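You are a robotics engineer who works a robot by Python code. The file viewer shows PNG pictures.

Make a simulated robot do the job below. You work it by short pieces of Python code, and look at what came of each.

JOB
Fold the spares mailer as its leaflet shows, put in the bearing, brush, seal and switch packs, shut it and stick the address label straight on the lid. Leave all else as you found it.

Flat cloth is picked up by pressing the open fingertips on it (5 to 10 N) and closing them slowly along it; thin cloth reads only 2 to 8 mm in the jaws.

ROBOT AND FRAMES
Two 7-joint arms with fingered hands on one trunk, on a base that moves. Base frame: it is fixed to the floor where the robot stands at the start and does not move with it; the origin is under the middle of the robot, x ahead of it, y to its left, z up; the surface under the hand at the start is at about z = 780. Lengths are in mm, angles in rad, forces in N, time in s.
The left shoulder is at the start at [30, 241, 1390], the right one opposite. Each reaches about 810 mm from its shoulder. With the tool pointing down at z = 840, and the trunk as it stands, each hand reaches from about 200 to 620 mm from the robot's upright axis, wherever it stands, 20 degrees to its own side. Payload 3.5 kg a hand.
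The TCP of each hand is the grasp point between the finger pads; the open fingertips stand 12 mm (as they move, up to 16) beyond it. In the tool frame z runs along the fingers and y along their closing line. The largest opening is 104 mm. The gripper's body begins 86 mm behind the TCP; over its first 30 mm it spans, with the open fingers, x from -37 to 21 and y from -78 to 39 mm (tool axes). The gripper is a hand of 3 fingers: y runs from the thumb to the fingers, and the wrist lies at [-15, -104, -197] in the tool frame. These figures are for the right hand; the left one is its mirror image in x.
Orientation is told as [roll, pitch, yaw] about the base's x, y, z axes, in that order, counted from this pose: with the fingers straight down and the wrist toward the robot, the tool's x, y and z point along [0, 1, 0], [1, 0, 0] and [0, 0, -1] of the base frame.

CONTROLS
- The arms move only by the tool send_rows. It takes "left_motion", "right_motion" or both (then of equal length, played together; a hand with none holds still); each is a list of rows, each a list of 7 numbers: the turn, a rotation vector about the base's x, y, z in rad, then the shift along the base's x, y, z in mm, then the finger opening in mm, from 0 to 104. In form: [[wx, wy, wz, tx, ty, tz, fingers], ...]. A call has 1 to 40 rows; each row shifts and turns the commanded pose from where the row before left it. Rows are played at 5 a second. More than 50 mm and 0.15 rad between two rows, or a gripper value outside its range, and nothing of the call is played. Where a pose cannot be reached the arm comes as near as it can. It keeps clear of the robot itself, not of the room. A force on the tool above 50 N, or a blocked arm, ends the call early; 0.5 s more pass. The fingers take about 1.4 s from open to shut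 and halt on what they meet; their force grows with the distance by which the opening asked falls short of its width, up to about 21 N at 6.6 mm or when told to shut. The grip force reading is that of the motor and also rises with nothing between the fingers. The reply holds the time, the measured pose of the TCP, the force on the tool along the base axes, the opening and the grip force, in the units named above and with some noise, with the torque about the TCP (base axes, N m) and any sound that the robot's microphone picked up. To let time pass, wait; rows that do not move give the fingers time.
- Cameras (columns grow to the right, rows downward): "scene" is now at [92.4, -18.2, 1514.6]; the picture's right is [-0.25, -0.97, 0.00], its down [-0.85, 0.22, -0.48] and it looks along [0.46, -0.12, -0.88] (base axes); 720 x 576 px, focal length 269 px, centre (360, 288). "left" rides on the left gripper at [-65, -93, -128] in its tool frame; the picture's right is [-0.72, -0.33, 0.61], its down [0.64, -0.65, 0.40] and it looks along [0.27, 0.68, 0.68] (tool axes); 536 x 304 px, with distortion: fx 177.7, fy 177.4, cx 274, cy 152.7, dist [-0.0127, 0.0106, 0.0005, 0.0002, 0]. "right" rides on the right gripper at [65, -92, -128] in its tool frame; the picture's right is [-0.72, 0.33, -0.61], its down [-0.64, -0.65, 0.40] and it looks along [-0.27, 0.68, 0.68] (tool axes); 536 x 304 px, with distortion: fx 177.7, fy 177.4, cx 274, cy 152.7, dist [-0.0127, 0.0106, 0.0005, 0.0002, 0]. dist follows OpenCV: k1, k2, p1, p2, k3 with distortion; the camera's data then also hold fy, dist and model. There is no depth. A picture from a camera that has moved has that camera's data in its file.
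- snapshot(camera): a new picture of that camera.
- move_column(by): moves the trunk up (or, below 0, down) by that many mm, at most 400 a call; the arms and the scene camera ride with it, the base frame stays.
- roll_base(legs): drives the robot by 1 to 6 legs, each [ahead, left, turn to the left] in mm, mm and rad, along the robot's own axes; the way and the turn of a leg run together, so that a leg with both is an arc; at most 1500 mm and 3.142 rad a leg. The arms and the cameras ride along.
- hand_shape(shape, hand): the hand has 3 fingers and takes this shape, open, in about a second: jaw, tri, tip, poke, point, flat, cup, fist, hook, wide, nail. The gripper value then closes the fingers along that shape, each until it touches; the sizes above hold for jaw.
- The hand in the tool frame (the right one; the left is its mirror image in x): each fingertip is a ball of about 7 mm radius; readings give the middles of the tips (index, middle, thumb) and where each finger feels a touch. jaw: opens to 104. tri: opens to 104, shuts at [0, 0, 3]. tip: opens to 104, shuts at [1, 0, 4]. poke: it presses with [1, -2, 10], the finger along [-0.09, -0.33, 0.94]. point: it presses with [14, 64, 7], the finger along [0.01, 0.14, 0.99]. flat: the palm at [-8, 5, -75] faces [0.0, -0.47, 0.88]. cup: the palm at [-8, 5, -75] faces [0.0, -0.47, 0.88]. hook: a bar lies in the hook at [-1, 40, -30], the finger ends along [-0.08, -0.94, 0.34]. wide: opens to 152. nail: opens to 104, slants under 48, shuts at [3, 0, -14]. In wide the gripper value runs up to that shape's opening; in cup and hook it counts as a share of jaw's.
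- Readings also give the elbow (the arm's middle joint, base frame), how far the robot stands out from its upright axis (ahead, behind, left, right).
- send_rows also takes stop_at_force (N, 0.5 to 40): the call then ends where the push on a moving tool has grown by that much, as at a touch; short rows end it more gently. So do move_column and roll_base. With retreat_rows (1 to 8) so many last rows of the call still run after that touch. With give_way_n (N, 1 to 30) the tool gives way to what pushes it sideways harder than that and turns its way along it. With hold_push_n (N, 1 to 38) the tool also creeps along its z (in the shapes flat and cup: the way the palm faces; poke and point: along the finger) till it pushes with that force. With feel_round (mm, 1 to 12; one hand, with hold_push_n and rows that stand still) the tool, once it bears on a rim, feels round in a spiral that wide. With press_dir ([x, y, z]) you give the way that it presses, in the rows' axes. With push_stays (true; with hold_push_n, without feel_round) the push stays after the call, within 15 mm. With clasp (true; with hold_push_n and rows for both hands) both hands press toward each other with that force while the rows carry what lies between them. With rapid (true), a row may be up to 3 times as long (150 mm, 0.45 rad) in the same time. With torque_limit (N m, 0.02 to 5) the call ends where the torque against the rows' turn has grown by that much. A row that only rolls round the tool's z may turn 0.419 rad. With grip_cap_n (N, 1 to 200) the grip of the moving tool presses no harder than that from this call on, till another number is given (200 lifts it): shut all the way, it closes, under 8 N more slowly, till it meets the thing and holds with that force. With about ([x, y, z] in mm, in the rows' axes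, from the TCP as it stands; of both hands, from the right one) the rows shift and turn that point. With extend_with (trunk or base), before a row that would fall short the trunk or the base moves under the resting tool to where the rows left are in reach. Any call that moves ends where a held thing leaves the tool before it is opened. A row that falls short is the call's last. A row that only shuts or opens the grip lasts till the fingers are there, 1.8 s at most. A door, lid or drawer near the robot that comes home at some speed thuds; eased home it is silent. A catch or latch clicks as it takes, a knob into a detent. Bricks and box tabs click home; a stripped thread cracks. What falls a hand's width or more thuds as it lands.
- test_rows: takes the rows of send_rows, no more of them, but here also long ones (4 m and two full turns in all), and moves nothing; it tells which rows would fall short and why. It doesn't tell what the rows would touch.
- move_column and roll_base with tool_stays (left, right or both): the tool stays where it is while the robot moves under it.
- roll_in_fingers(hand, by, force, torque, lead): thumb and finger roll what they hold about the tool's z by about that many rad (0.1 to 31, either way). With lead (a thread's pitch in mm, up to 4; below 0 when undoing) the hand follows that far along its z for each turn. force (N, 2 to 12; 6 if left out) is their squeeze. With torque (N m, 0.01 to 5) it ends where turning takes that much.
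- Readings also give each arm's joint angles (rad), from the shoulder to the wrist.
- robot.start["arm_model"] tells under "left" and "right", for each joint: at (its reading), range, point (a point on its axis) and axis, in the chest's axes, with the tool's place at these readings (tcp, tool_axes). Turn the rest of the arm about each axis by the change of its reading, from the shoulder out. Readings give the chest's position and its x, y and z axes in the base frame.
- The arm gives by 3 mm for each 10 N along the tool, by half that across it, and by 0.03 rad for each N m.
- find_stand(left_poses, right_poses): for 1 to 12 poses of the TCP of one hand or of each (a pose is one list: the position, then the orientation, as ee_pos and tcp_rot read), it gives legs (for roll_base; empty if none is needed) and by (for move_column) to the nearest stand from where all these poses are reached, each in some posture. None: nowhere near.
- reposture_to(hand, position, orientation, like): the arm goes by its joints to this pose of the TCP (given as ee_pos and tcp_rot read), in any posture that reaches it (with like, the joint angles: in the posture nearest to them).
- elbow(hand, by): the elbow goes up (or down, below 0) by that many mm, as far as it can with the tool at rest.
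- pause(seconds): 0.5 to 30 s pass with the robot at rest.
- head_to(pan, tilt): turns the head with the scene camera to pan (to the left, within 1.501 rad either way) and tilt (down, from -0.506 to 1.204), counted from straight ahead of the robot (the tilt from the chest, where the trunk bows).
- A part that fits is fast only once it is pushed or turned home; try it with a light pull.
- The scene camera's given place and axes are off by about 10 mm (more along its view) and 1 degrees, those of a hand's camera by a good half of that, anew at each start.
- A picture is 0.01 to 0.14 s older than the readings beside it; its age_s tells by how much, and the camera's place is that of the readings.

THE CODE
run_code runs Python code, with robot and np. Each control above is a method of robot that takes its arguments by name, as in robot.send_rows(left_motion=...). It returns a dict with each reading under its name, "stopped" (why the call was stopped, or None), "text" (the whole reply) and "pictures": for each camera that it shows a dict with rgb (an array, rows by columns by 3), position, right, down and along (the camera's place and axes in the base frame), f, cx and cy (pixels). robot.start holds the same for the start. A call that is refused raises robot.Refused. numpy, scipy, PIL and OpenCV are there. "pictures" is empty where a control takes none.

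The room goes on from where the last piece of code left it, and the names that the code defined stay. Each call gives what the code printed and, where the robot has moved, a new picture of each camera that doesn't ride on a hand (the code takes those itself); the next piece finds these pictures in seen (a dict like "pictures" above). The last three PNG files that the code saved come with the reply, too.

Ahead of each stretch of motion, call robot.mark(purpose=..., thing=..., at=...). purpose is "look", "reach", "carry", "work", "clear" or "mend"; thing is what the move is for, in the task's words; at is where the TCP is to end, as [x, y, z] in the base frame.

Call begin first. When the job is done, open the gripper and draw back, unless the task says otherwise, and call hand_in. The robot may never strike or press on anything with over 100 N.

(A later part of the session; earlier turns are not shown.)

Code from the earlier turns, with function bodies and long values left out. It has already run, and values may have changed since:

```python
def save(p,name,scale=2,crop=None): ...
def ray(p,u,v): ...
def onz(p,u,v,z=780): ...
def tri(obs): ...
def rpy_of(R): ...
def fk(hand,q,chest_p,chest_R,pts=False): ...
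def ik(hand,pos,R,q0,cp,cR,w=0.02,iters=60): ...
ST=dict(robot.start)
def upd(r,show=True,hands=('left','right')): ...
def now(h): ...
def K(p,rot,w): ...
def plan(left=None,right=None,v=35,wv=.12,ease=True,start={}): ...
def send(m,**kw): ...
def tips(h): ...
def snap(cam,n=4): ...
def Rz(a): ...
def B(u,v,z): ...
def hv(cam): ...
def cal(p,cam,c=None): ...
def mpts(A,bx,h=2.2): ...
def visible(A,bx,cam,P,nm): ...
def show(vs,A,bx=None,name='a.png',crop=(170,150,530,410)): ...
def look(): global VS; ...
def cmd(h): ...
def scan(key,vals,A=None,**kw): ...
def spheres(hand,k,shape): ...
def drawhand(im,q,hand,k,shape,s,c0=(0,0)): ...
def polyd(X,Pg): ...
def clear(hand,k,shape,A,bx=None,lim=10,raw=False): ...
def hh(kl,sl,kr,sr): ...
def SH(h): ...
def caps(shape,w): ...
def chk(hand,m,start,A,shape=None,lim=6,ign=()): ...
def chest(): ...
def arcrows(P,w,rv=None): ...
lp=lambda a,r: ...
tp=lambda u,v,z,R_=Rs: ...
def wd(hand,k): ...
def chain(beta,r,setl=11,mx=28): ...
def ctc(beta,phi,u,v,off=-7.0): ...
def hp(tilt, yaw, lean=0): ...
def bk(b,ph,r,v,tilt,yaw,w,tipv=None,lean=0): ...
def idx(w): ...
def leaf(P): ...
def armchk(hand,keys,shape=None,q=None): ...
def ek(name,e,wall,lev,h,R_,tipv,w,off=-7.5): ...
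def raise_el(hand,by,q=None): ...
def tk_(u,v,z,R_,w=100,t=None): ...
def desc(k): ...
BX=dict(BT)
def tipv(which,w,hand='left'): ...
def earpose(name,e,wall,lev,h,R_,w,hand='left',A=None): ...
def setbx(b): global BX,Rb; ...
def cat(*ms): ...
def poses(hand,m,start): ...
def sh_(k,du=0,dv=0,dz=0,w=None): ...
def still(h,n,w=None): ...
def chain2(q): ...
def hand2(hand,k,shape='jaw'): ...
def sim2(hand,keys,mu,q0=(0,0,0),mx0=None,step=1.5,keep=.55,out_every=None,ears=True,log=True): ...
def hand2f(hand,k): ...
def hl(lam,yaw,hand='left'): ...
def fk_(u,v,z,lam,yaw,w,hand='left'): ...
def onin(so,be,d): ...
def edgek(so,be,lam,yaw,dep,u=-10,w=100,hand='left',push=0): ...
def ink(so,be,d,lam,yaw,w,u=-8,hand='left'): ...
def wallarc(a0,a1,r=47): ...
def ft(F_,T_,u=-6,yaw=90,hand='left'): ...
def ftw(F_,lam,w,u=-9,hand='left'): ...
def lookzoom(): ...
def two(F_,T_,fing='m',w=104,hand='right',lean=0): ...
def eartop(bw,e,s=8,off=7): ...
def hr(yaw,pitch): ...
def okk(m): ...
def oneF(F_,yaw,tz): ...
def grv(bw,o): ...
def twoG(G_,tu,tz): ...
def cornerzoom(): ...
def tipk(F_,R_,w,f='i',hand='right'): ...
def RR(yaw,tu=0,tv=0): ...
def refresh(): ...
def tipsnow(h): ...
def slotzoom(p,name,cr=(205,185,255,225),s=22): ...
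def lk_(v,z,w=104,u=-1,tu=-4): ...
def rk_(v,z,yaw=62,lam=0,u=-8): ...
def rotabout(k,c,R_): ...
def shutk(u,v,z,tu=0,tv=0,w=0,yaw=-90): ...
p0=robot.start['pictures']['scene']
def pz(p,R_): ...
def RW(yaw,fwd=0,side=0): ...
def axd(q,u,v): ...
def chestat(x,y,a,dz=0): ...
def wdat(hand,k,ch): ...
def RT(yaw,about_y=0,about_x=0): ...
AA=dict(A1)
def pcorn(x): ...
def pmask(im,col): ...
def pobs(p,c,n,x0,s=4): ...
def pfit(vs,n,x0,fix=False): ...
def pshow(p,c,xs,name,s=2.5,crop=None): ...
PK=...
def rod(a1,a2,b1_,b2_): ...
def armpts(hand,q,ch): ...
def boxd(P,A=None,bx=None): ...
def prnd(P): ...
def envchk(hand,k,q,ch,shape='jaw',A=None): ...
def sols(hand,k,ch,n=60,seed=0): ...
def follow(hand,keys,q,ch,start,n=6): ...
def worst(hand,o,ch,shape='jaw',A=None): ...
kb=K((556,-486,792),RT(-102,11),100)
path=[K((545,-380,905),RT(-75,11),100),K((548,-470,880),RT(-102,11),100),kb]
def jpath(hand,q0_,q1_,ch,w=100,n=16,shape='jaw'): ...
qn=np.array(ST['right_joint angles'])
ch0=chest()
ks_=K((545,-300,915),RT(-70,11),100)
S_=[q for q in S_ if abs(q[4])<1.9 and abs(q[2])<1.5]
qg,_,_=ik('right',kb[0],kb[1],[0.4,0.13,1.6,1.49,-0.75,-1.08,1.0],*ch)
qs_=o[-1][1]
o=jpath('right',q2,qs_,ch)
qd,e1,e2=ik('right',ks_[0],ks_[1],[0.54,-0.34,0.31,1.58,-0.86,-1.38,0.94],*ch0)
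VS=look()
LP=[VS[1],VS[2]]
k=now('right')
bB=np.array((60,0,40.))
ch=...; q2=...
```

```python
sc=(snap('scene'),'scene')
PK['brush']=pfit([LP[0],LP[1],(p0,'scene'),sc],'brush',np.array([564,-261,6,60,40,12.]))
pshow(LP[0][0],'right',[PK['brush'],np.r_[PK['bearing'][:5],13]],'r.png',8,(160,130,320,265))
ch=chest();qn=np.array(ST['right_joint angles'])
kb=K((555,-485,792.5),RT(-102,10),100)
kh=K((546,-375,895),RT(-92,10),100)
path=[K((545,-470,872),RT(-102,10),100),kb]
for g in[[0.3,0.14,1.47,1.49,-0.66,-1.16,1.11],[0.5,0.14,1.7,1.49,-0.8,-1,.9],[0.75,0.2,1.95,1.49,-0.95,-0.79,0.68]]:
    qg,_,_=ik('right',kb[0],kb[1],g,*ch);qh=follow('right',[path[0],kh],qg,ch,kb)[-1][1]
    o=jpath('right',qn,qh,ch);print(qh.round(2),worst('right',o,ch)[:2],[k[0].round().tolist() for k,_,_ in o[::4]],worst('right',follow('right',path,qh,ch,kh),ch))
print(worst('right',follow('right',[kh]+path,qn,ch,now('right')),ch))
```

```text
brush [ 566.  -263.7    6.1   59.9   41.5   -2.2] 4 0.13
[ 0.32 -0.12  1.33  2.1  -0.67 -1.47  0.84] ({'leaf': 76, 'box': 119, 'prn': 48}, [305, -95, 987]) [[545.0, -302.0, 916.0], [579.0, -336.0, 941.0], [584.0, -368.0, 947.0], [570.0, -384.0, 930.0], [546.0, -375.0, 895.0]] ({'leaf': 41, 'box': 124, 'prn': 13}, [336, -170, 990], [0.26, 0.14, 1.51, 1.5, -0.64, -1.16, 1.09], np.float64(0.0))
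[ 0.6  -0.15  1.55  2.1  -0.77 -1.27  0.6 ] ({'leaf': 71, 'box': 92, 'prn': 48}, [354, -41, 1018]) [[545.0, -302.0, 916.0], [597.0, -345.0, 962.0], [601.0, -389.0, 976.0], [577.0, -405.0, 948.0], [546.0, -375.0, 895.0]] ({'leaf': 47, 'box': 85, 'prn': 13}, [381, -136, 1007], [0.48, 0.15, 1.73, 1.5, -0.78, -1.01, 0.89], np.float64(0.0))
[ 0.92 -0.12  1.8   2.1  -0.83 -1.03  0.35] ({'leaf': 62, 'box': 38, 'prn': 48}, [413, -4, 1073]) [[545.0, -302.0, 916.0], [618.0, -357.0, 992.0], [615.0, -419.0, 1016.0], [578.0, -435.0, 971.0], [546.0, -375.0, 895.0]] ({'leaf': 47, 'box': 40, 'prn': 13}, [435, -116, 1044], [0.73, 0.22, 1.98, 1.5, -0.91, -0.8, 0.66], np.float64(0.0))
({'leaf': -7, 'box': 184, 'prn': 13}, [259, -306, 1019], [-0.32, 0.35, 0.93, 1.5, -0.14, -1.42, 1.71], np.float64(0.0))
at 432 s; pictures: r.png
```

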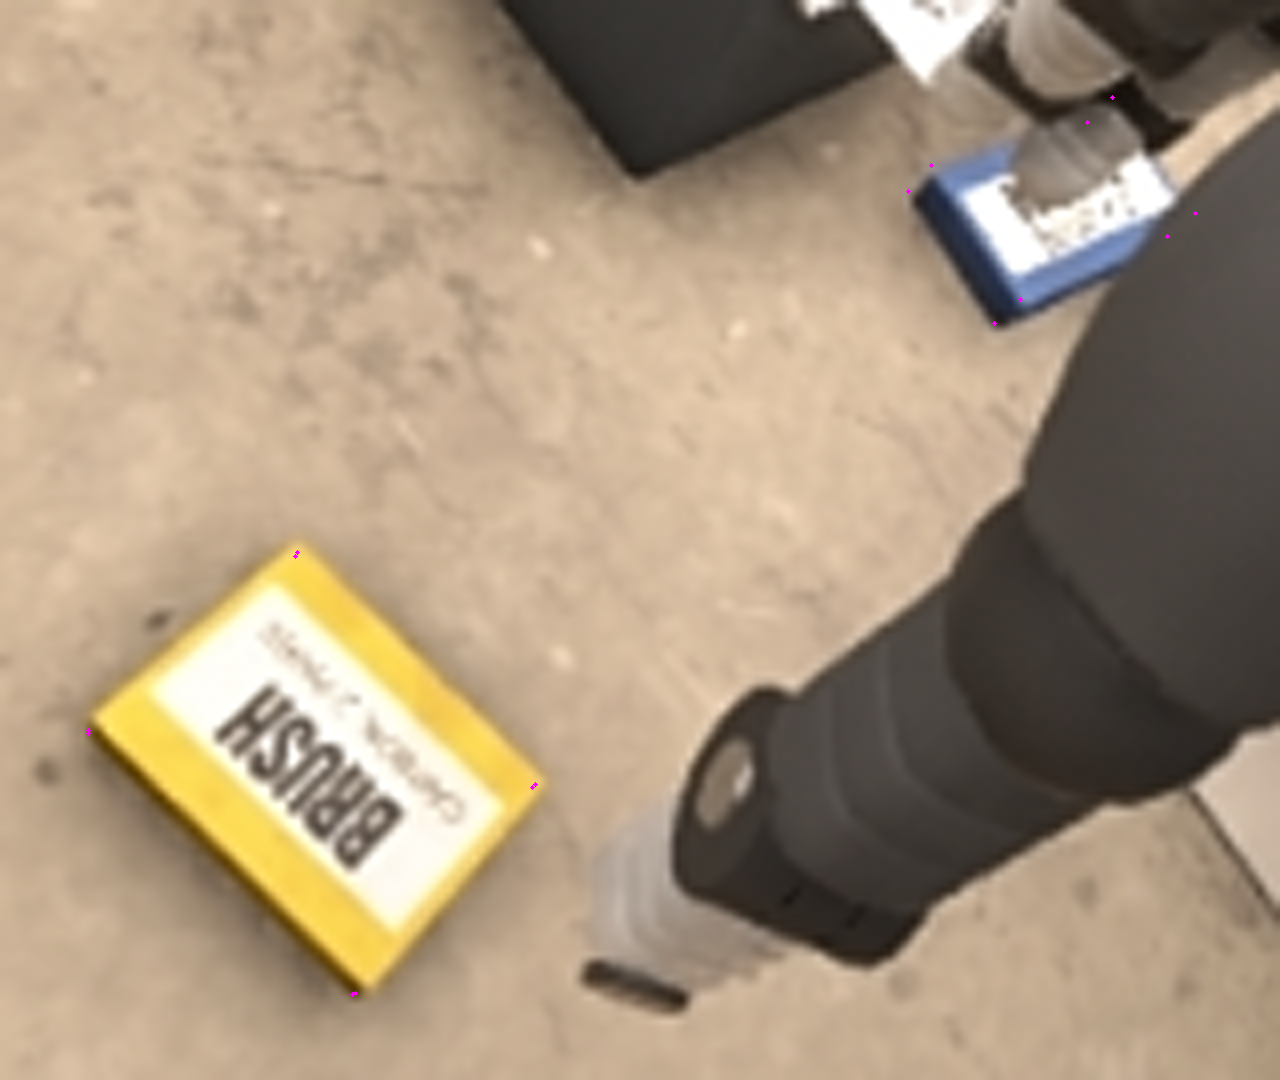

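```python
qr=cal(LP[0][0],'right')
for z in(791,795):
    C=np.array([onz(qr,u/8+160,v/8+130,z) for u,v in[(298,540),(546,780),(368,988),(90,715)]]);print(z,C.mean(0).round(1),np.linalg.norm(C-np.roll(C,1,0),axis=1).round(1))
print('bearing',[onz(qr,u/8+160,v/8+130,z).round(1) for u,v,z in[(912,198,781),(932,175,793),(1000,327,781),(1020,305,793)]])
qg,_,_=ik('right',kb[0],kb[1],[0.4,0.14,1.6,1.49,-0.72,-1.08,1.0],*ch);qh=follow('right',[path[0],kh],qg,ch,kb)[-1][1];print(qh.round(2))
robot.mark(purpose='reach',thing='bearing pack',at=kh[0].round().tolist())
try:
    r=upd(robot.reposture_to(hand='right',position=kh[0].tolist(),orientation=list(map(float,rpy_of(kh[1]))),like=qh.round(3).tolist()))
    print(ST['right_joint angles'],ST['right_elbow'])
except robot.Refused as e: print('refused',e)
pr=hv('right');LP.append((pr,'right'));pshow(pr,'right',[np.r_[PK['bearing'][:5],12]],'r.png',2.5)
print(worst('right',follow('right',path,np.array(ST['right_joint angles']),chest(),now('right')),chest()))
```

```text
791 [ 565.9 -262.8  791. ] [39.9 60.2 40.  60.4]
795 [ 565.6 -261.8  795. ] [39.3 59.2 39.4 59.4]
bearing [array([ 582.4, -453.1,  781. ]), array([ 582.5, -452.4,  793. ]), array([ 542.2, -445.6,  781. ]), array([ 543. , -444.6,  793. ])]
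[ 0.47 -0.14  1.44  2.1  -0.73 -1.37  0.71]
t 433.4 stopped: None
  left [134.9, 378.0, 945.1] [0.004, 0.015, -0.527] F [-0.2, -0.4, -0.7] T [-0.02, 0.0, -0.02] w 93.5 g 0.1
  right [545.3, -374.0, 894.8] [0.178, 0.003, -1.605] F [0.0, 0.4, -0.3] T [0.0, 0.01, -0.01] w 95.5 g 0.0
[-0.15, 0.103, 0.972, 2.103, -0.358, -1.756, 1.319] [243.3, -227.6, 984.9]
({'leaf': 14, 'box': 222, 'prn': 13}, [275, -255, 994], [-0.12, 0.24, 1.12, 1.51, -0.33, -1.37, 1.48], np.float64(0.0))
at 437 s; pictures: scene, r.png
```

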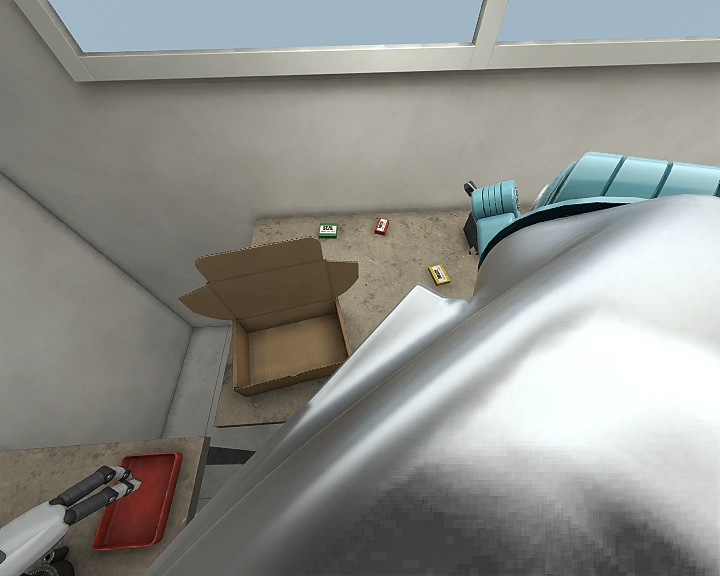

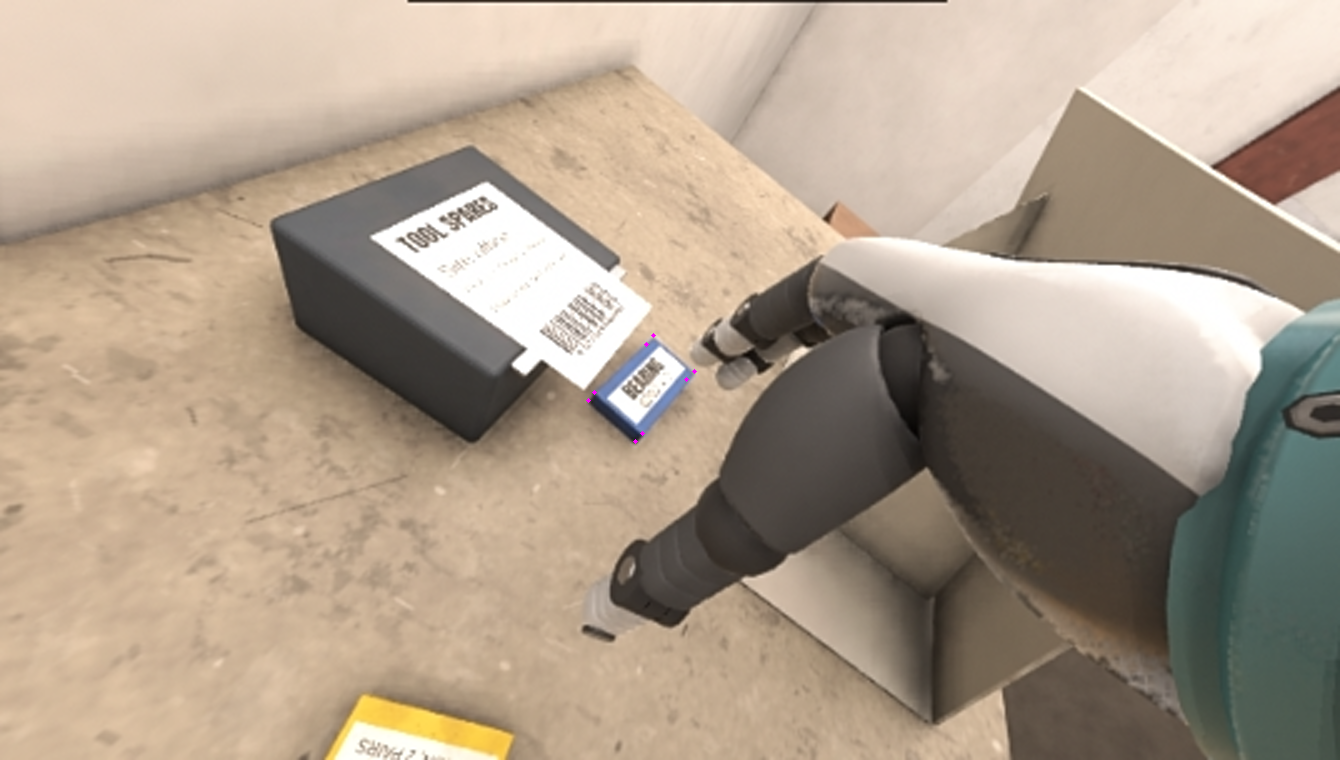

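```python
qr=cal(pr,'right');save(pr,'r.png',8,(130,60,295,190))
qn=np.array(ST['right_joint angles']);ch=chest()
for tilt in(10,6):
    kb=K((555,-485,792.5),RT(-102,tilt),100)
    path=[K((545,-440,860),RT(-102,tilt+1),100),K((550,-480,830),RT(-102,tilt),100),kb]
    for k,q,e in follow('right',path,qn,ch,now('right'),n=2): print(tilt,k[0].round(),envchk('right',k,q,ch))
P=fk('right',q,*ch,True)[2];print(P.round(0))
```

```text
10 [ 545. -407.  877.] {'el': [248, -233, 986], 'leaf': 61, 'box': 227, 'prn': 39}
10 [ 545. -440.  860.] {'el': [257, -240, 988], 'leaf': 40, 'box': 241, 'prn': 32}
10 [ 548. -460.  845.] {'el': [262, -248, 991], 'leaf': 26, 'box': 251, 'prn': 24}
10 [ 550. -480.  830.] {'el': [268, -258, 994], 'leaf': 13, 'box': 259, 'prn': 19}
10 [ 552. -482.  811.] {'el': [271, -256, 994], 'leaf': 15, 'box': 257, 'prn': 18}
10 [ 555. -485.  792.] {'el': [275, -256, 994], 'leaf': 17, 'box': 256, 'prn': 13}
6 [ 545. -407.  877.] {'el': [254, -236, 986], 'leaf': 60, 'box': 227, 'prn': 39}
6 [ 545. -440.  860.] {'el': [269, -245, 990], 'leaf': 40, 'box': 240, 'prn': 32}
6 [ 548. -460.  845.] {'el': [274, -254, 993], 'leaf': 27, 'box': 250, 'prn': 24}
6 [ 550. -480.  830.] {'el': [280, -262, 997], 'leaf': 14, 'box': 260, 'prn': 18}
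6 [ 552. -482.  811.] {'el': [283, -261, 997], 'leaf': 17, 'box': 258, 'prn': 16}
6 [ 555. -485.  792.] {'el': [287, -261, 997], 'leaf': 18, 'box': 256, 'prn': 9}
[[ 205. -102. 1278.]
 [ 248. -153. 1278.]
 [ 251. -182. 1192.]
 [ 287. -261.  997.]
 [ 367. -303.  975.]
 [ 542. -375.  987.]
 [ 539. -409.  943.]]
at 437 s; pictures: r.png
```

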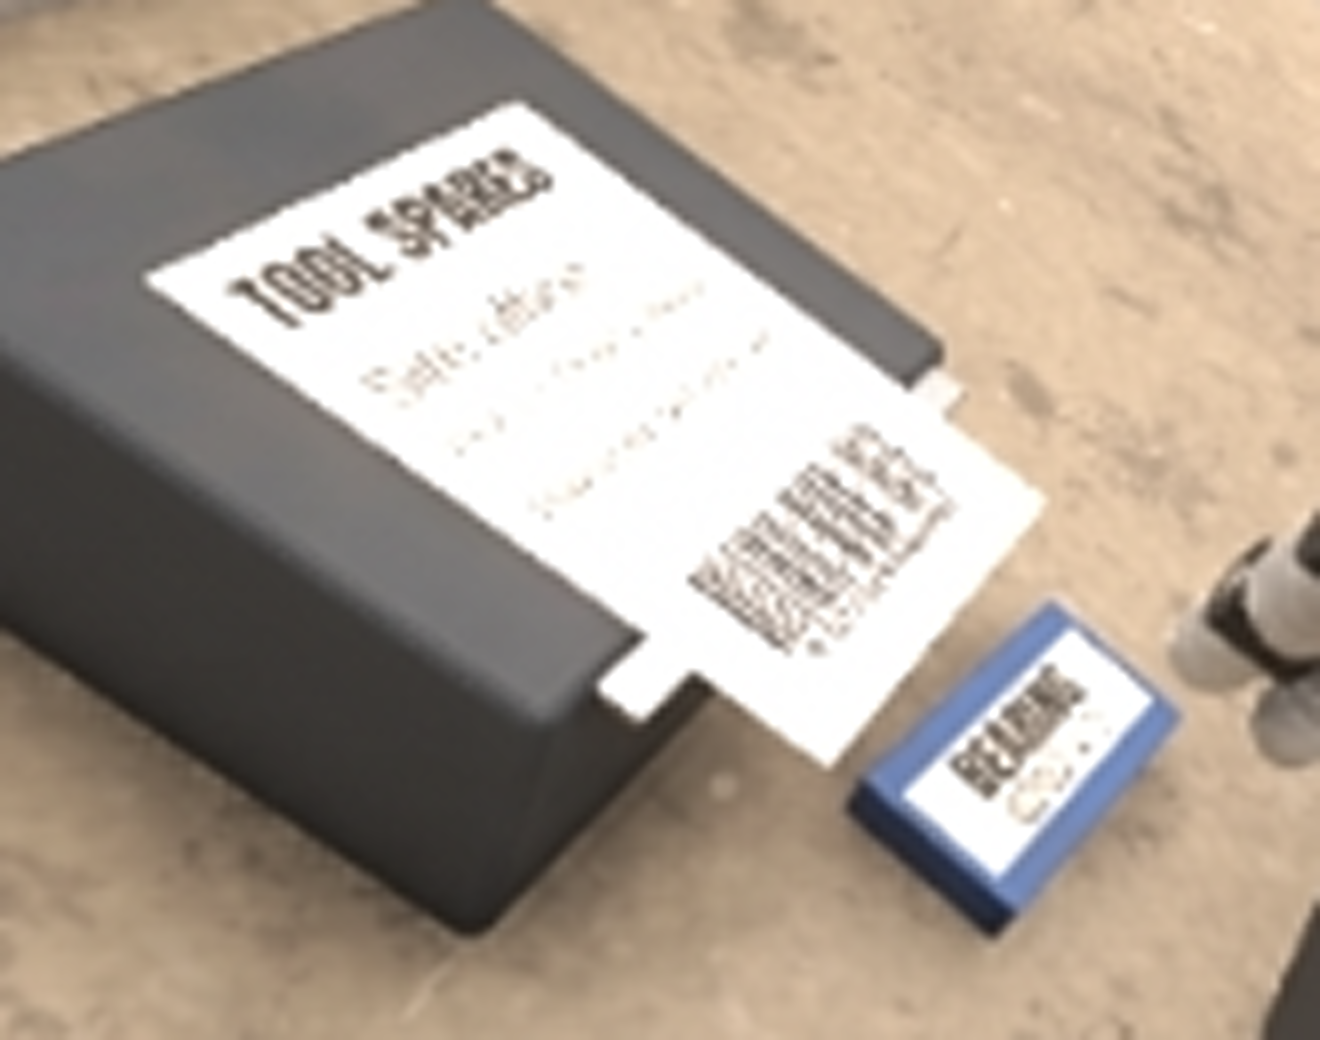

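```python
qa=cal(LP[0][0],'right');Z=lambda u,v:(u/8+130,v/8+60)
for n,a_,b_ in[('BL',(588,222),(143,277)),('BR',(665,211),(520,100)),('FL',(690,350),(830,768))]: print(n,tri([(qa,a_[0]/2.5,a_[1]/2.5),(qr,*Z(*b_))]))
b=onz(qr,*Z(470,936),781);d=ray(qr,*Z(540,720));t=np.hypot(*(b-qr['position'])[:2])/np.hypot(*d[:2]);print('printer',b.round(1),(qr['position']+t*d).round(1))
for z in(849,852):
    LBL=np.array([onz(qr,*Z(*uv),z) for uv in[(143,277),(520,100),(1046,497),(830,768)]]);print(LBL.round(1).tolist(),np.linalg.norm(LBL-np.roll(LBL,1,0),axis=1).round(1),[onz(qr,*Z(*uv),z).round(1) for uv in[(597,685),(640,722)]])
C=np.array([onz(qr,*Z(*uv),793) for uv in[(866,778),(1054,600),(1183,715),(1018,915)]]);print(C.round(1),C.mean(0),onz(qr,*Z(995,938),781),onz(qr,*Z(846,803),781))
d=(C[1]-C[0])+(C[2]-C[3]);ya=np.degrees(np.arctan2(d[1],d[0]));c=C.mean(0);print(ya,np.linalg.norm(d)/2)
PK['bearing']=np.array([c[0],c[1],ya,np.linalg.norm(d)/2,40,12])
def grasp(c,R_,w,zt=7.6,hand='right',off=(0,0,0)):
    T=np.array([tipv(f,w,hand) for f in 'imt'])@R_.T;mid=((T[0]+T[1])/2+T[2])/2
    return K(np.array([c[0]-mid[0],c[1]-mid[1],781+zt-T[:,2].min()])+off,R_,w)
kb=grasp(c,RT(ya,8),100,8.2);print(kb[0],[(kb[0]+kb[1]@tipv(f,100,'right')).round(1) for f in 'imt'])
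path=[K((545,-425,850),RT(-100,10),100),K(kb[0]+[-3,8,24],kb[1],100),K(kb[0]+[0,0,10],kb[1],100),kb]
m=plan(right=path,v=20)
print(worst('right',follow('right',poses('right',m,now('right')),qn,ch,now('right'),n=1),ch))
if okk(m):
    robot.mark(purpose='reach',thing='bearing pack',at=kb[0].round().tolist())
    send(m);print(ST['right_elbow'],tips('right').round(1))
    pr=hv('right');LP.append((pr,'right'));save(pr,'r.png',2.5)
```

```text
BL (array([ 701.21, -412.27,  862.27]), [np.float64(0.2), np.float64(0.2)])
BR (array([ 691.89, -483.57,  865.2 ]), [np.float64(0.8), np.float64(0.8)])
FL (array([ 589.54, -403.93,  859.39]), [np.float64(0.4), np.float64(0.4)])
printer [ 626.7 -389.6  781. ] [ 626.3 -389.7  853.5]
[[710.3, -422.5, 849.0], [702.9, -503.0, 849.0], [583.5, -491.2, 849.0], [589.9, -411.0, 849.0]] [120.9  80.8 120.   80.5] [array([ 624.4, -402.3,  849. ]), array([ 616.4, -400.6,  849. ])]
[[708.3, -420.2, 852.0], [701.0, -499.3, 852.0], [583.5, -487.8, 852.0], [589.9, -408.9, 852.0]] [118.9  79.5 118.   79.2] [array([ 623.8, -400.3,  852. ]), array([ 615.9, -398.7,  852. ])]
[[ 583.4 -453.2  793. ]
 [ 567.7 -526.   793. ]
 [ 527.4 -516.9  793. ]
 [ 543.  -443.6  793. ]] [ 555.36 -484.94  793.  ] [ 543.09 -443.88  781.  ] [ 583.91 -453.69  781.  ]
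-102.09274793791224 74.76072028001967
[ 556.04 -485.6   794.69] [array([ 550.4, -542.7,  792.1]), array([ 534. , -539.2,  789.2]), array([ 568.5, -429. ,  792.2])]
({'leaf': 16, 'box': 216, 'prn': 10}, [281, -260, 996], [-0.12, 0.26, 1.11, 1.49, -0.33, -1.41, 1.47], np.float64(0.1))
10 rows: every row is in reach
t 441.6 stopped: None
  left [134.9, 378.1, 944.9] [0.004, 0.015, -0.527] F [-0.1, -0.2, 0.2] T [-0.03, 0.01, -0.05] w 93.5 g 0.1
  right [556.9, -486.3, 794.3] [0.139, -0.002, -1.777] F [0.1, 0.1, 0.1] T [0.01, 0.01, -0.01] w 95.5 g 0.0
  > right joints allow a turn about the tool's z of: [1.571, -1.745]
[281.3, -256.6, 995.7] [[ 551.4 -543.1  791.6]
 [ 534.9 -539.8  789.3]
 [ 568.7 -430.5  791.6]]
at 445 s; pictures: scene, r.png
```

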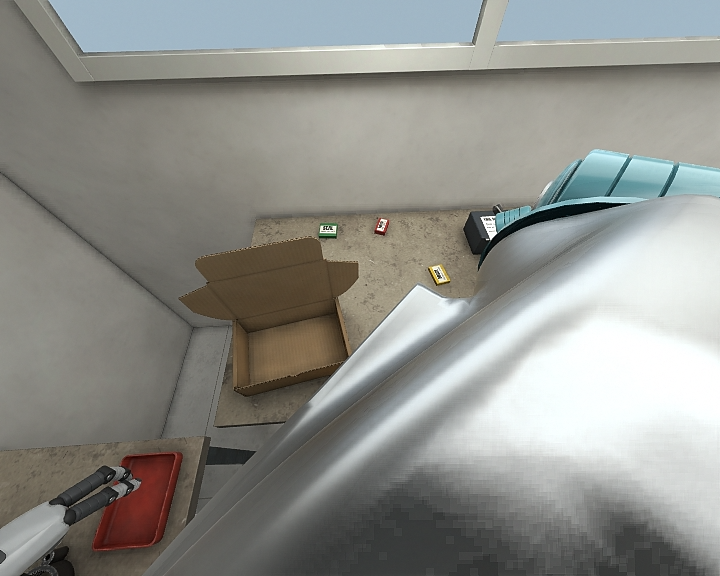

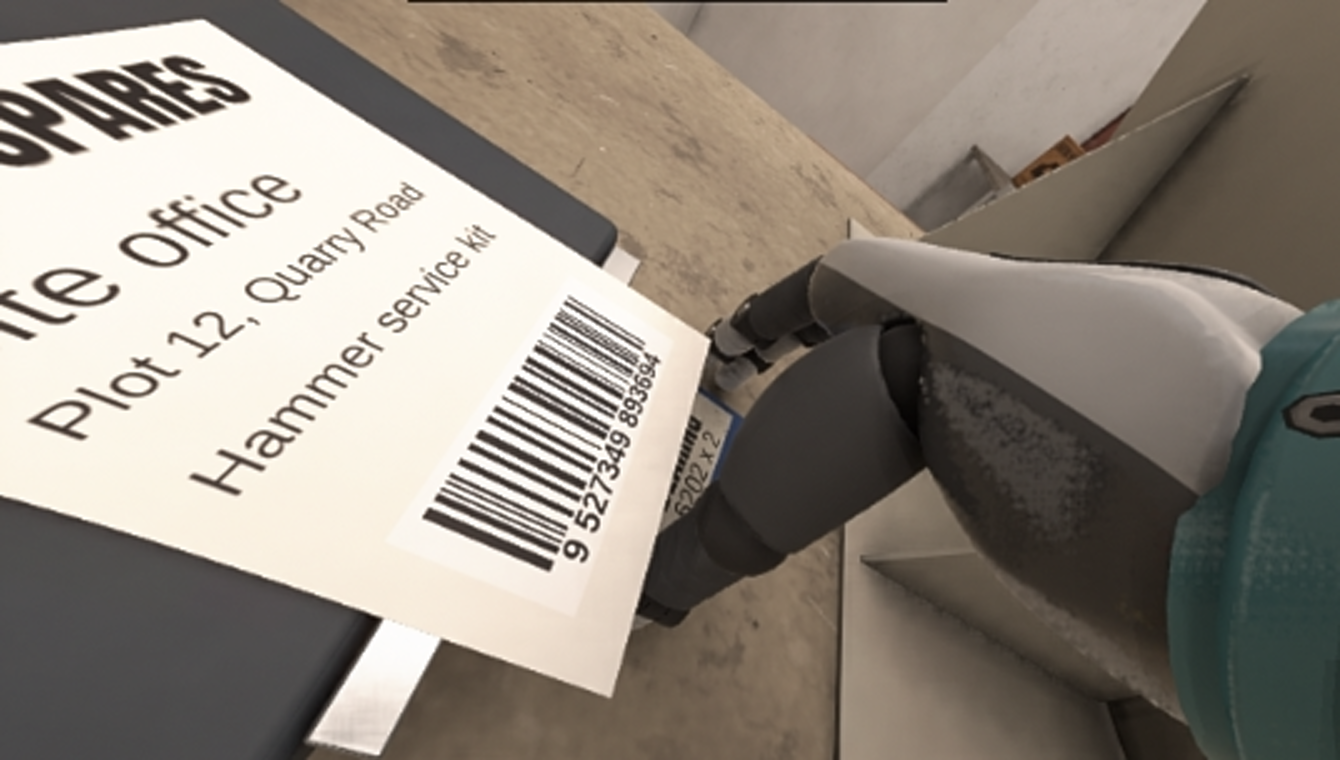

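```python
qc=cal(pr,'right')
LB3={}
for n,a_,b_ in[('BR',(205,20),(520,100)),('FR',(712,341),(1046,497)),('FL',(611,697),(830,768))]: LB3[n]=tri([(qc,a_[0]/2.5,a_[1]/2.5),(qr,*Z(*b_))]);print(n,LB3[n])
k0_=now('right');kg=K(k0_[0]+[0,0,-1.6],k0_[1],0)
robot.mark(purpose='reach',thing='bearing pack',at=kg[0].round().tolist())
send({'right_motion':[[0,0,0,0,0,-1.6,88],[0,0,0,0,0,0,0]]},grip_cap_n=12)
print(tips('right').round(1))
if 60<ST['right_width']<82:
    ks=[K(kg[0]+[-2,4,16],kg[1],0),K((545,-425,850),RT(-100,8),0),K((540,-330,890),RT(-80,6),0)]
    m=plan(right=ks,v=26,start={'right':kg})
    if okk(m):
        robot.mark(purpose='carry',thing='bearing pack',at=ks[-1][0].round().tolist())
        send(m);print(ST['right_elbow']);pr=hv('right');save(pr,'r.png',2.5)
```

```text
BR (array([ 696.83, -491.17,  858.46]), [np.float64(0.2), np.float64(0.2)])
FR (array([ 583.7 , -480.92,  857.65]), [np.float64(0.2), np.float64(0.2)])
FL (array([ 590.09, -405.84,  856.03]), [np.float64(0.3), np.float64(0.3)])
t 447.1 stopped: None
  left [134.9, 378.2, 944.9] [0.004, 0.015, -0.527] F [0.1, -0.4, 0.2] T [0.03, 0.0, 0.02] w 93.5 g 0.0
  right [557.0, -486.2, 793.9] [0.139, -0.004, -1.777] F [0.4, 0.2, 0.5] T [-0.09, 0.01, -0.01] w 70.0 g 12.1
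  > right_touch: [[6.5, 38.5, 4.2], [-12.5, 39.1, 5.8], [-0.4, -37.1, 3.1]]
  > right joints allow a turn about the tool's z of: [1.571, -1.745]
[[ 554.9 -529.1  791. ]
 [ 537.8 -526.6  789. ]
 [ 565.9 -445.1  789.8]]
9 rows: every row is in reach
t 450.2 stopped: None
  left [135.0, 378.0, 945.0] [0.004, 0.015, -0.527] F [0.6, -0.6, 0.0] T [-0.01, 0.0, 0.03] w 93.5 g 0.1
  right [538.7, -330.6, 889.4] [0.097, -0.007, -1.401] F [-0.5, 0.1, -0.9] T [0.02, -0.01, 0.01] w 68.9 g 12.3
  > right_touch: [[5.7, 37.7, 4.7], [-11.6, 38.5, 4.8], [0.1, -36.4, 2.6]]
  > right joints allow a turn about the tool's z of: [3.316, -5.236]
[226.3, -220.4, 985.3]
at 453 s; pictures: scene, r.png
```

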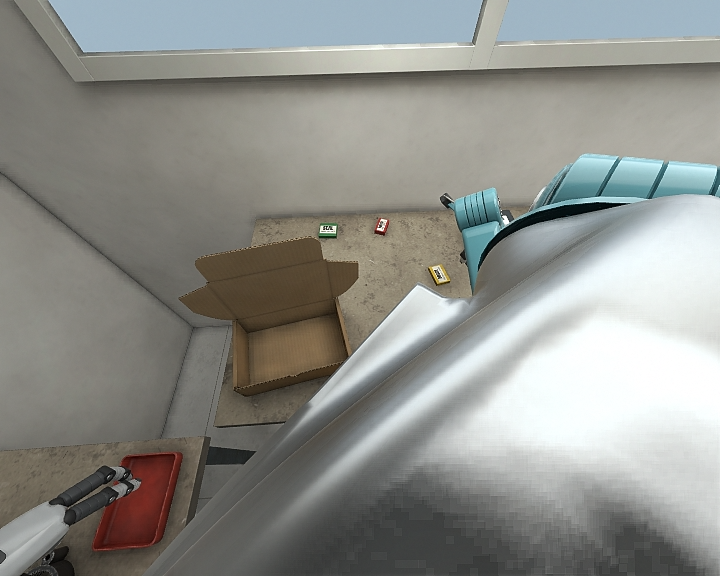

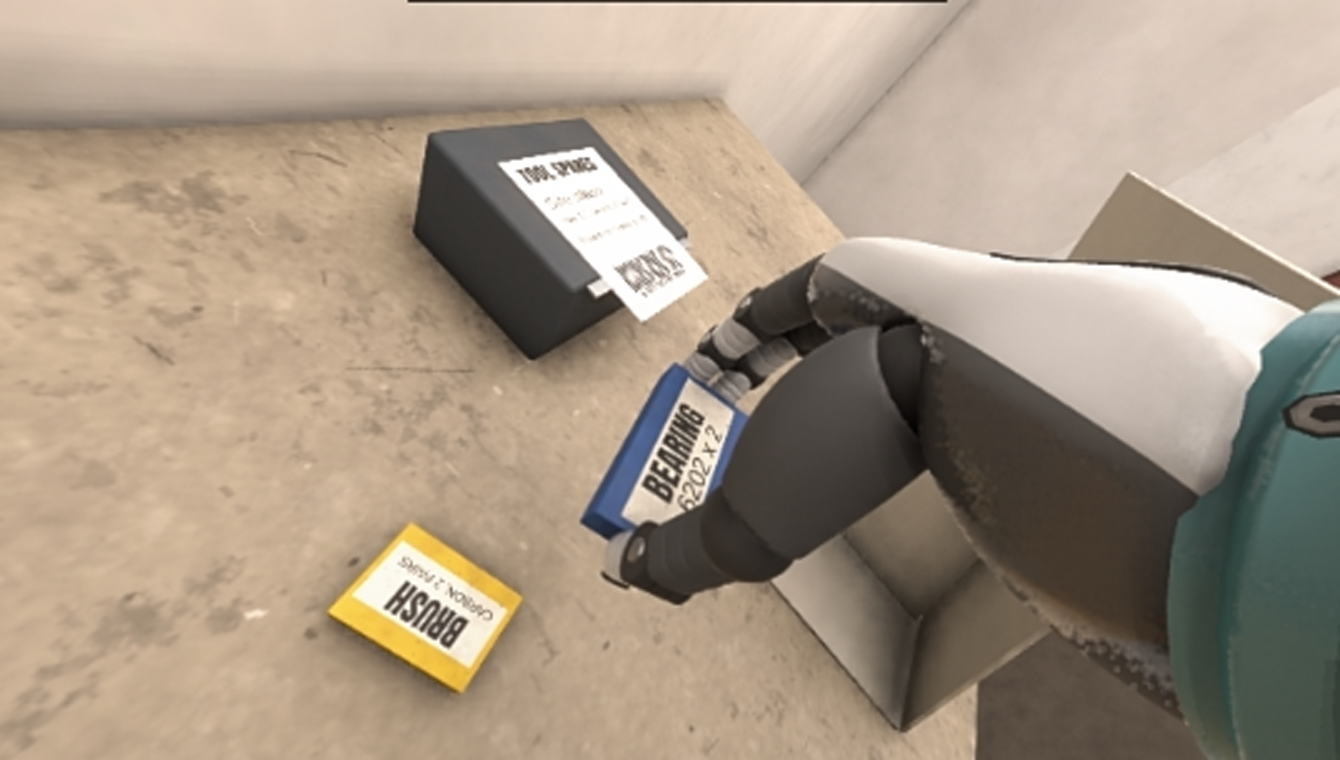

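```python
LP.append((pr,'right'))
def placek(kg,pk,u,v,dyaw=0,gap=1.0):
    # turn the pick pose so that the pack lies along the box, at (u,v)
    R_=Rz(BX['yaw']+np.radians(dyaw)-np.radians(pk[2]));c=np.array([pk[0],pk[1],781.]);t=B(u,v,3+gap)
    return K(t+R_@(kg[0]-c),R_@kg[1],kg[2])
kg=K((557,-486.2,793.9),RT(-101.8,8),0);kp_=placek(kg,PK['bearing'],-3,76)
ch=chest();qn=np.array(ST['right_joint angles']);k0_=now('right')
def wk(k,w): return (k[0],k[1],w)
ks=[K((455,-170,905),RT(-45,6),0),K((405,-20,905),RT(-10,8),0),sh_(kp_,-8,-60,85),sh_(kp_,-2,-5,62),sh_(kp_,0,0,18),kp_]
m=plan(right=ks,v=42,wv=.14)
o=follow('right',[wk(k,72) for k in poses('right',m,k0_)],qn,ch,wk(k0_,72),n=1)
for k,q,e in o: print(k[0].round(),envchk('right',k,q,ch))
okk(m);print(clear('right',wk(kp_,90),'jaw',AA,lim=15))
```

```text
[ 527. -311.  892.] {'el': [208, -218, 985], 'leaf': 97, 'box': 169, 'prn': 73}
[ 507. -276.  897.] {'el': [176, -213, 990], 'leaf': 102, 'box': 129, 'prn': 110}
[ 488. -241.  901.] {'el': [166, -116, 989], 'leaf': 116, 'box': 101, 'prn': 146}
[ 471. -207.  904.] {'el': [140, -132, 995], 'leaf': 138, 'box': 89, 'prn': 180}
[ 456. -173.  905.] {'el': [117, -141, 1005], 'leaf': 166, 'box': 93, 'prn': 215}
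[ 443. -141.  905.] {'el': [94, -147, 1017], 'leaf': 195, 'box': 107, 'prn': 249}
[ 430. -109.  905.] {'el': [78, -156, 1027], 'leaf': 225, 'box': 97, 'prn': 282}
[418. -78. 905.] {'el': [66, -162, 1036], 'leaf': 257, 'box': 70, 'prn': 317}
[409. -45. 905.] {'el': [61, -163, 1040], 'leaf': 291, 'box': 43, 'prn': 353}
[404. -10. 905.] {'el': [64, -157, 1037], 'leaf': 312, 'box': 34, 'prn': 391}
[400.  28. 903.] {'el': [72, -148, 1031], 'leaf': 312, 'box': 31, 'prn': 429}
[396.  68. 899.] {'el': [78, -141, 1027], 'leaf': 311, 'box': 29, 'prn': 468}
[394. 109. 893.] {'el': [95, -125, 1018], 'leaf': 310, 'box': 26, 'prn': 509}
[392. 149. 885.] {'el': [115, -108, 1010], 'leaf': 309, 'box': 22, 'prn': 516}
[392. 191. 875.] {'el': [139, -86, 1003], 'leaf': 309, 'box': 17, 'prn': 510}
[393. 218. 855.] {'el': [154, -73, 1001], 'leaf': 308, 'box': 14, 'prn': 506}
[394. 222. 814.] {'el': [162, -77, 997], 'leaf': 305, 'box': 12, 'prn': 499}
[394. 222. 798.] {'el': [165, -79, 996], 'leaf': 304, 'box': 1, 'prn': 496}
18 rows: right hand would fall short: row 4, 5, 6, 7, 8, 9, 10 (row 4: joint 4 at its end (1 is at the shoulder); short by 21.0 mm and 0.07 rad; another posture of the arm reaches the last pose; with extend_with the robot looks for a place from which the rows are in reach)
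{'base': (1.4, [-11, 52, 4]), 'fw': (12.4, [0, -53, 2]), 'bw': (8.1, [-13, 61, -39]), 'table': (4.4, [-11, 52, 4])}
at 456 s; pictures: scene
```

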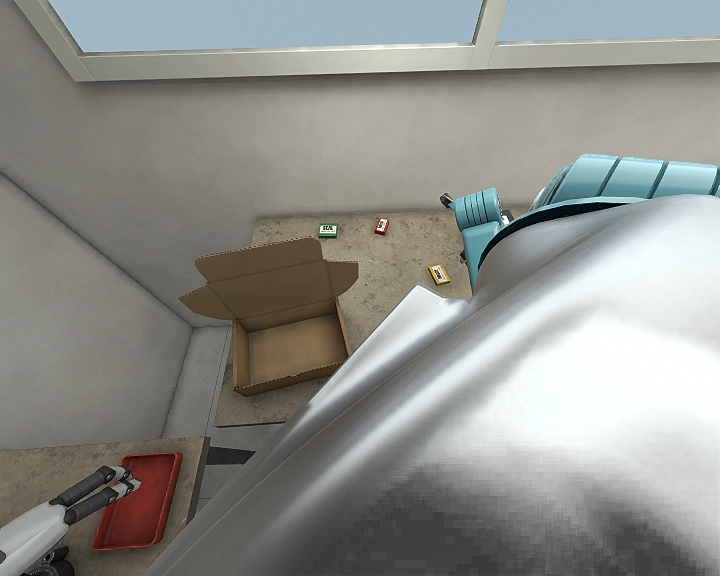

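```python
ks=[K((490,-210,858),RT(-55,6,6),0),K((445,-110,856),RT(-25,6,12),0),K((418,-5,880),RT(-5,7,12),0),sh_(kp_,-4,-80,84),sh_(kp_,-3,-8,62),sh_(kp_,-2,0,18),sh_(kp_,-2,0,0)]
m=plan(right=ks,v=42,wv=.14)
o=follow('right',[wk(k,72) for k in poses('right',m,k0_)],qn,ch,wk(k0_,72),n=1)
for k,q,e in o: print(k[0].round(),wd('right',k),envchk('right',k,q,ch))
okk(m)
```

```text
[ 530. -309.  882.] 308.2 {'el': [209, -216, 984], 'leaf': 104, 'box': 168, 'prn': 68}
[ 515. -271.  870.] 293.0 {'el': [181, -209, 988], 'leaf': 120, 'box': 124, 'prn': 100}
[ 501. -236.  861.] 281.2 {'el': [158, -205, 993], 'leaf': 138, 'box': 90, 'prn': 128}
[ 488. -205.  858.] 270.1 {'el': [141, -206, 999], 'leaf': 156, 'box': 69, 'prn': 156}
[ 476. -179.  857.] 261.2 {'el': [130, -210, 1005], 'leaf': 174, 'box': 63, 'prn': 182}
[ 464. -156.  856.] 254.6 {'el': [123, -217, 1009], 'leaf': 192, 'box': 67, 'prn': 208}
[ 453. -132.  856.] 249.9 {'el': [121, -224, 1012], 'leaf': 206, 'box': 77, 'prn': 236}
[ 443. -103.  856.] 247.3 {'el': [122, -226, 1012], 'leaf': 216, 'box': 84, 'prn': 270}
[432. -66. 866.] 240.8 {'el': [119, -198, 1007], 'leaf': 241, 'box': 46, 'prn': 314}
[422. -24. 878.] 239.0 {'el': [114, -159, 1006], 'leaf': 274, 'box': 14, 'prn': 363}
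[414.  16. 881.] 249.7 {'el': [109, -149, 1009], 'leaf': 291, 'box': 7, 'prn': 408}
[408.  57. 881.] 268.1 {'el': [104, -135, 1012], 'leaf': 305, 'box': 11, 'prn': 451}
[403.  99. 882.] 291.7 {'el': [109, -126, 1010], 'leaf': 306, 'box': 15, 'prn': 495}
[398. 139. 882.] 318.5 {'el': [118, -115, 1007], 'leaf': 307, 'box': 16, 'prn': 512}
[394. 185. 875.] 357.8 {'el': [141, -92, 1001], 'leaf': 306, 'box': 16, 'prn': 506}
[392. 215. 857.] 391.6 {'el': [157, -77, 999], 'leaf': 307, 'box': 15, 'prn': 502}
[392. 221. 814.] 422.9 {'el': [164, -80, 996], 'leaf': 304, 'box': 14, 'prn': 496}
[392. 221. 798.] 433.6 {'el': [167, -82, 995], 'leaf': 302, 'box': 1, 'prn': 493}
18 rows: every row is in reach
at 458 s; pictures: scene
```

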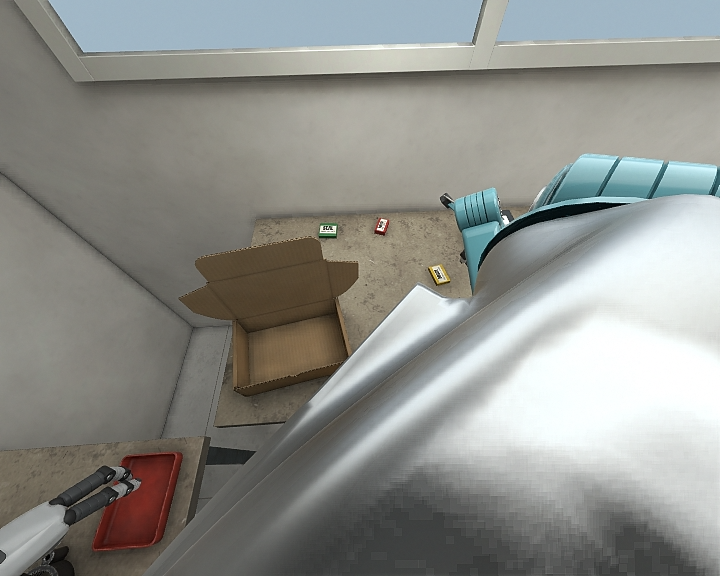

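```python
ks=[K((490,-210,866),RT(-62,6,3),0),K((445,-110,872),RT(-48,6,4),0),K((408,-5,888),RT(-36,7,4),0),K((394,110,888),RT(-15,8,2),0),sh_(kp_,-5,-8,64),sh_(kp_,-3,0,18),sh_(kp_,-2,0,0)]
m=plan(right=ks,v=42,wv=.14)
o=follow('right',[wk(k,72) for k in poses('right',m,k0_)],qn,ch,wk(k0_,72),n=1)
print([(wd('right',k),envchk('right',k,q,ch)['box']) for k,q,e in o])
if okk(m) and min(envchk('right',k,q,ch)['box'] for k,q,e in o[:-1])>9:
    robot.mark(purpose='carry',thing='bearing pack',at=ks[-1][0].round().tolist())
    send(m)
    robot.mark(purpose='clear',thing='bearing pack',at=ks[-1][0].round().tolist())
    send({'right_motion':[[0,0,0,0,0,0,88]]});print(ST['right_elbow'])
    pr=hv('right');save(pr,'r.png',2.5)
```

```text
[(309.4, 170), (293.9, 127), (279.9, 88), (266.8, 58), (256.0, 47), (249.2, 58), (247.5, 71), (248.9, 42), (258.1, 23), (274.6, 23), (293.7, 17), (314.3, 31), (341.0, 27), (372.1, 21), (391.9, 17), (423.0, 15), (433.6, 1)]
17 rows: every row is in reach
t 464.6 stopped: None
  left [134.9, 378.1, 944.9] [0.004, 0.015, -0.527] F [-0.9, 0.1, 1.0] T [0.01, 0.0, 0.02] w 93.5 g 0.1
  right [394.3, 223.5, 799.8] [0.145, 0.005, 0.103] F [0.1, 0.2, -1.0] T [0.04, -0.02, -0.01] w 68.8 g 11.8
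  > right_touch: [[6.3, 37.8, 4.5], [-10.4, 38.0, 2.3], [-0.6, -36.4, 2.6]]
  > right joints allow a turn about the tool's z of: [0.175, -1.92]
t 466.1 stopped: None
  left [134.9, 378.1, 944.9] [0.004, 0.015, -0.527] F [-0.5, -1.1, 0.6] T [-0.01, -0.03, 0.01] w 93.5 g 0.0
  right [393.7, 222.3, 799.6] [0.147, 0.007, 0.103] F [-0.8, -0.8, 0.8] T [-0.02, -0.02, 0.0] w 87.1 g 0.1
  > left_mean force: [-0.08, 0.14, 0.21]
  > right_mean force: [-0.05, 0.01, -0.53]
  > right joints allow a turn about the tool's z of: [0.175, -1.92]
[273.3, -110.6, 981.2]
at 469 s; pictures: scene, r.png
```

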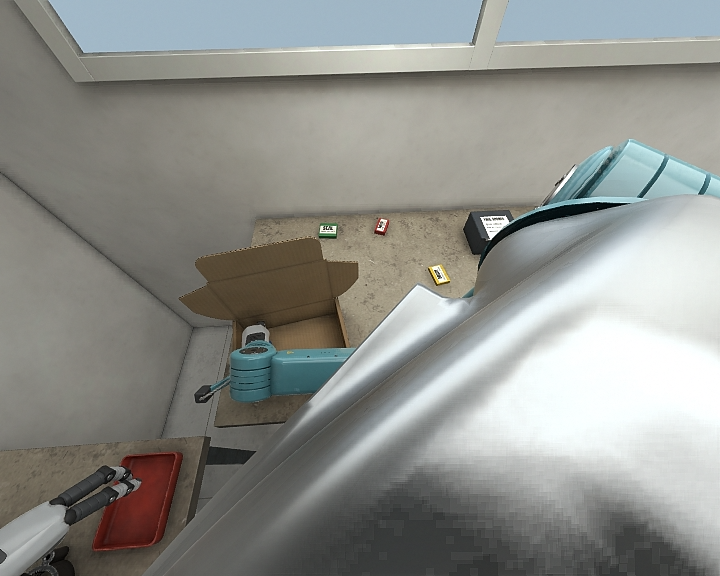

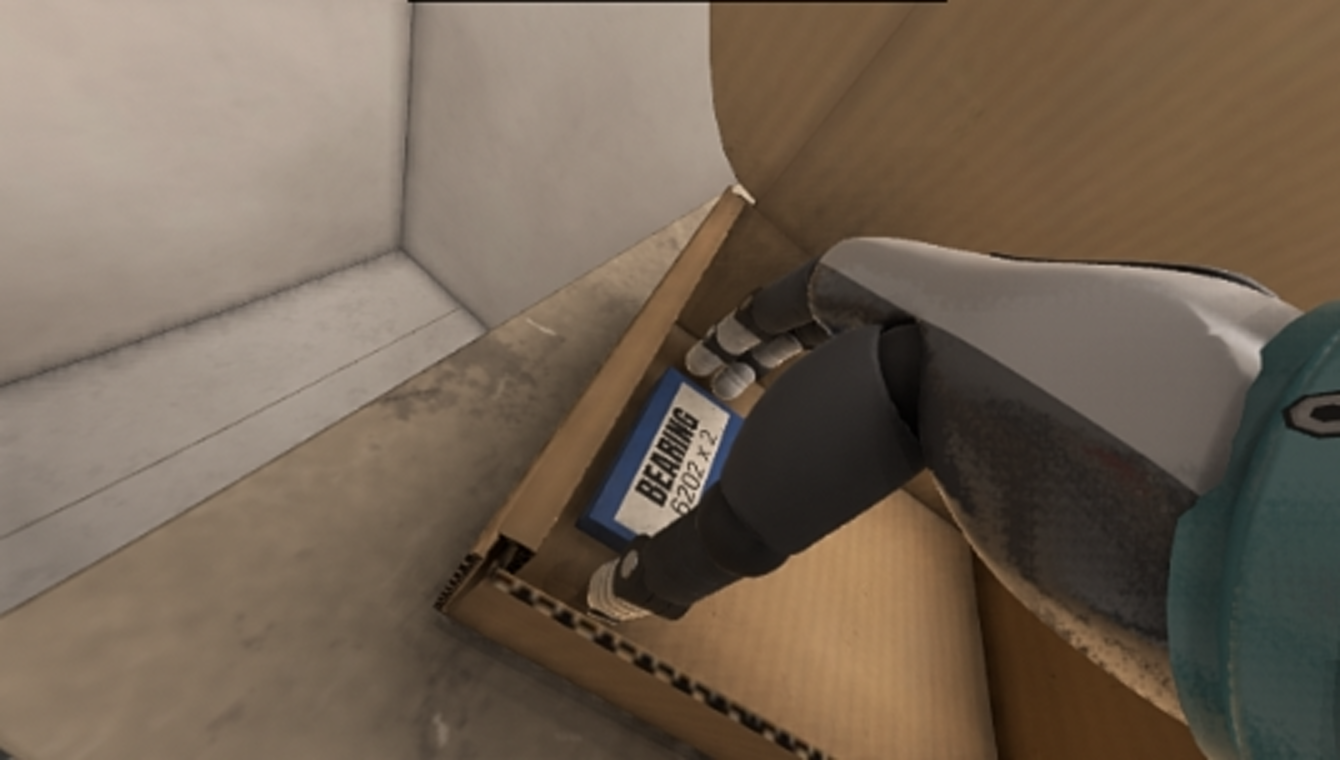

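```python
PK['brush']=np.array([565.8,-262.5,6.1,60,40,11.])
ch=chest();qn=np.array(ST['right_joint angles']);k0_=now('right')
kb=grasp(PK['brush'],RT(6.1,0),86,7.6)
ks=[sh_(k0_,-3,0,22),sh_(k0_,-6,-10,72,w=80),K((392,110,890),RT(-15,6,2),74),K((404,-5,890),RT(-32,4,4),74),K((445,-110,872),RT(-30,2,6),80),K((520,-215,845),RT(-8,0,4),86),K(kb[0]+[-2,2,22],kb[1],86),kb]
m=plan(right=ks,v=44,wv=.14)
o=follow('right',poses('right',m,k0_),qn,ch,k0_,n=1);E=[envchk('right',k,q,ch) for k,q,e in o]
print([(wd('right',k),e['box'],e['leaf']) for (k,_,_),e in zip(o,E)],E[-1])
if okk(m) and min(e['box'] for e in E[1:])>7 and min(e['leaf'] for e in E)>25:
    robot.mark(purpose='reach',thing='brush pack',at=kb[0].round().tolist())
    send(m);print(ST['right_elbow'],tips('right').round(1))
    pr=hv('right');pshow(pr,'right',[PK['brush']],'r.png')
```

```text
[(417.6, 11, 234), (385.0, 15, 235), (369.1, 21, 234), (344.5, 27, 220), (320.7, 31, 202), (298.7, 21, 197), (277.1, 22, 193), (257.9, 25, 182), (241.6, 45, 222), (237.5, 70, 254), (241.1, 85, 228), (252.8, 83, 197), (274.6, 93, 154), (302.7, 114, 115), (338.1, 144, 73), (371.0, 168, 45), (385.2, 169, 43)] {'el': [189, -318, 1031], 'leaf': 43, 'box': 169, 'prn': 106}
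17 rows: every row is in reach
t 475.6 stopped: None
  left [134.7, 378.1, 944.9] [0.004, 0.015, -0.527] F [0.0, 0.0, -0.2] T [-0.02, -0.02, 0.03] w 93.5 g 0.2
  right [564.8, -261.5, 791.2] [-0.007, 0.0, 0.111] F [-0.7, -0.2, 1.0] T [0.01, -0.1, 0.01] w 87.1 g 0.0
  > right_touch: [-, [-7.4, 50.9, 12.7], -]
  > right joints allow a turn about the tool's z of: [4.189, -5.411]
[258.2, -413.9, 1131.2] [[ 613.9 -250.2  787.1]
 [ 615.8 -266.9  787.6]
 [ 514.7 -267.7  788.2]]
at 479 s; pictures: scene, r.png
```

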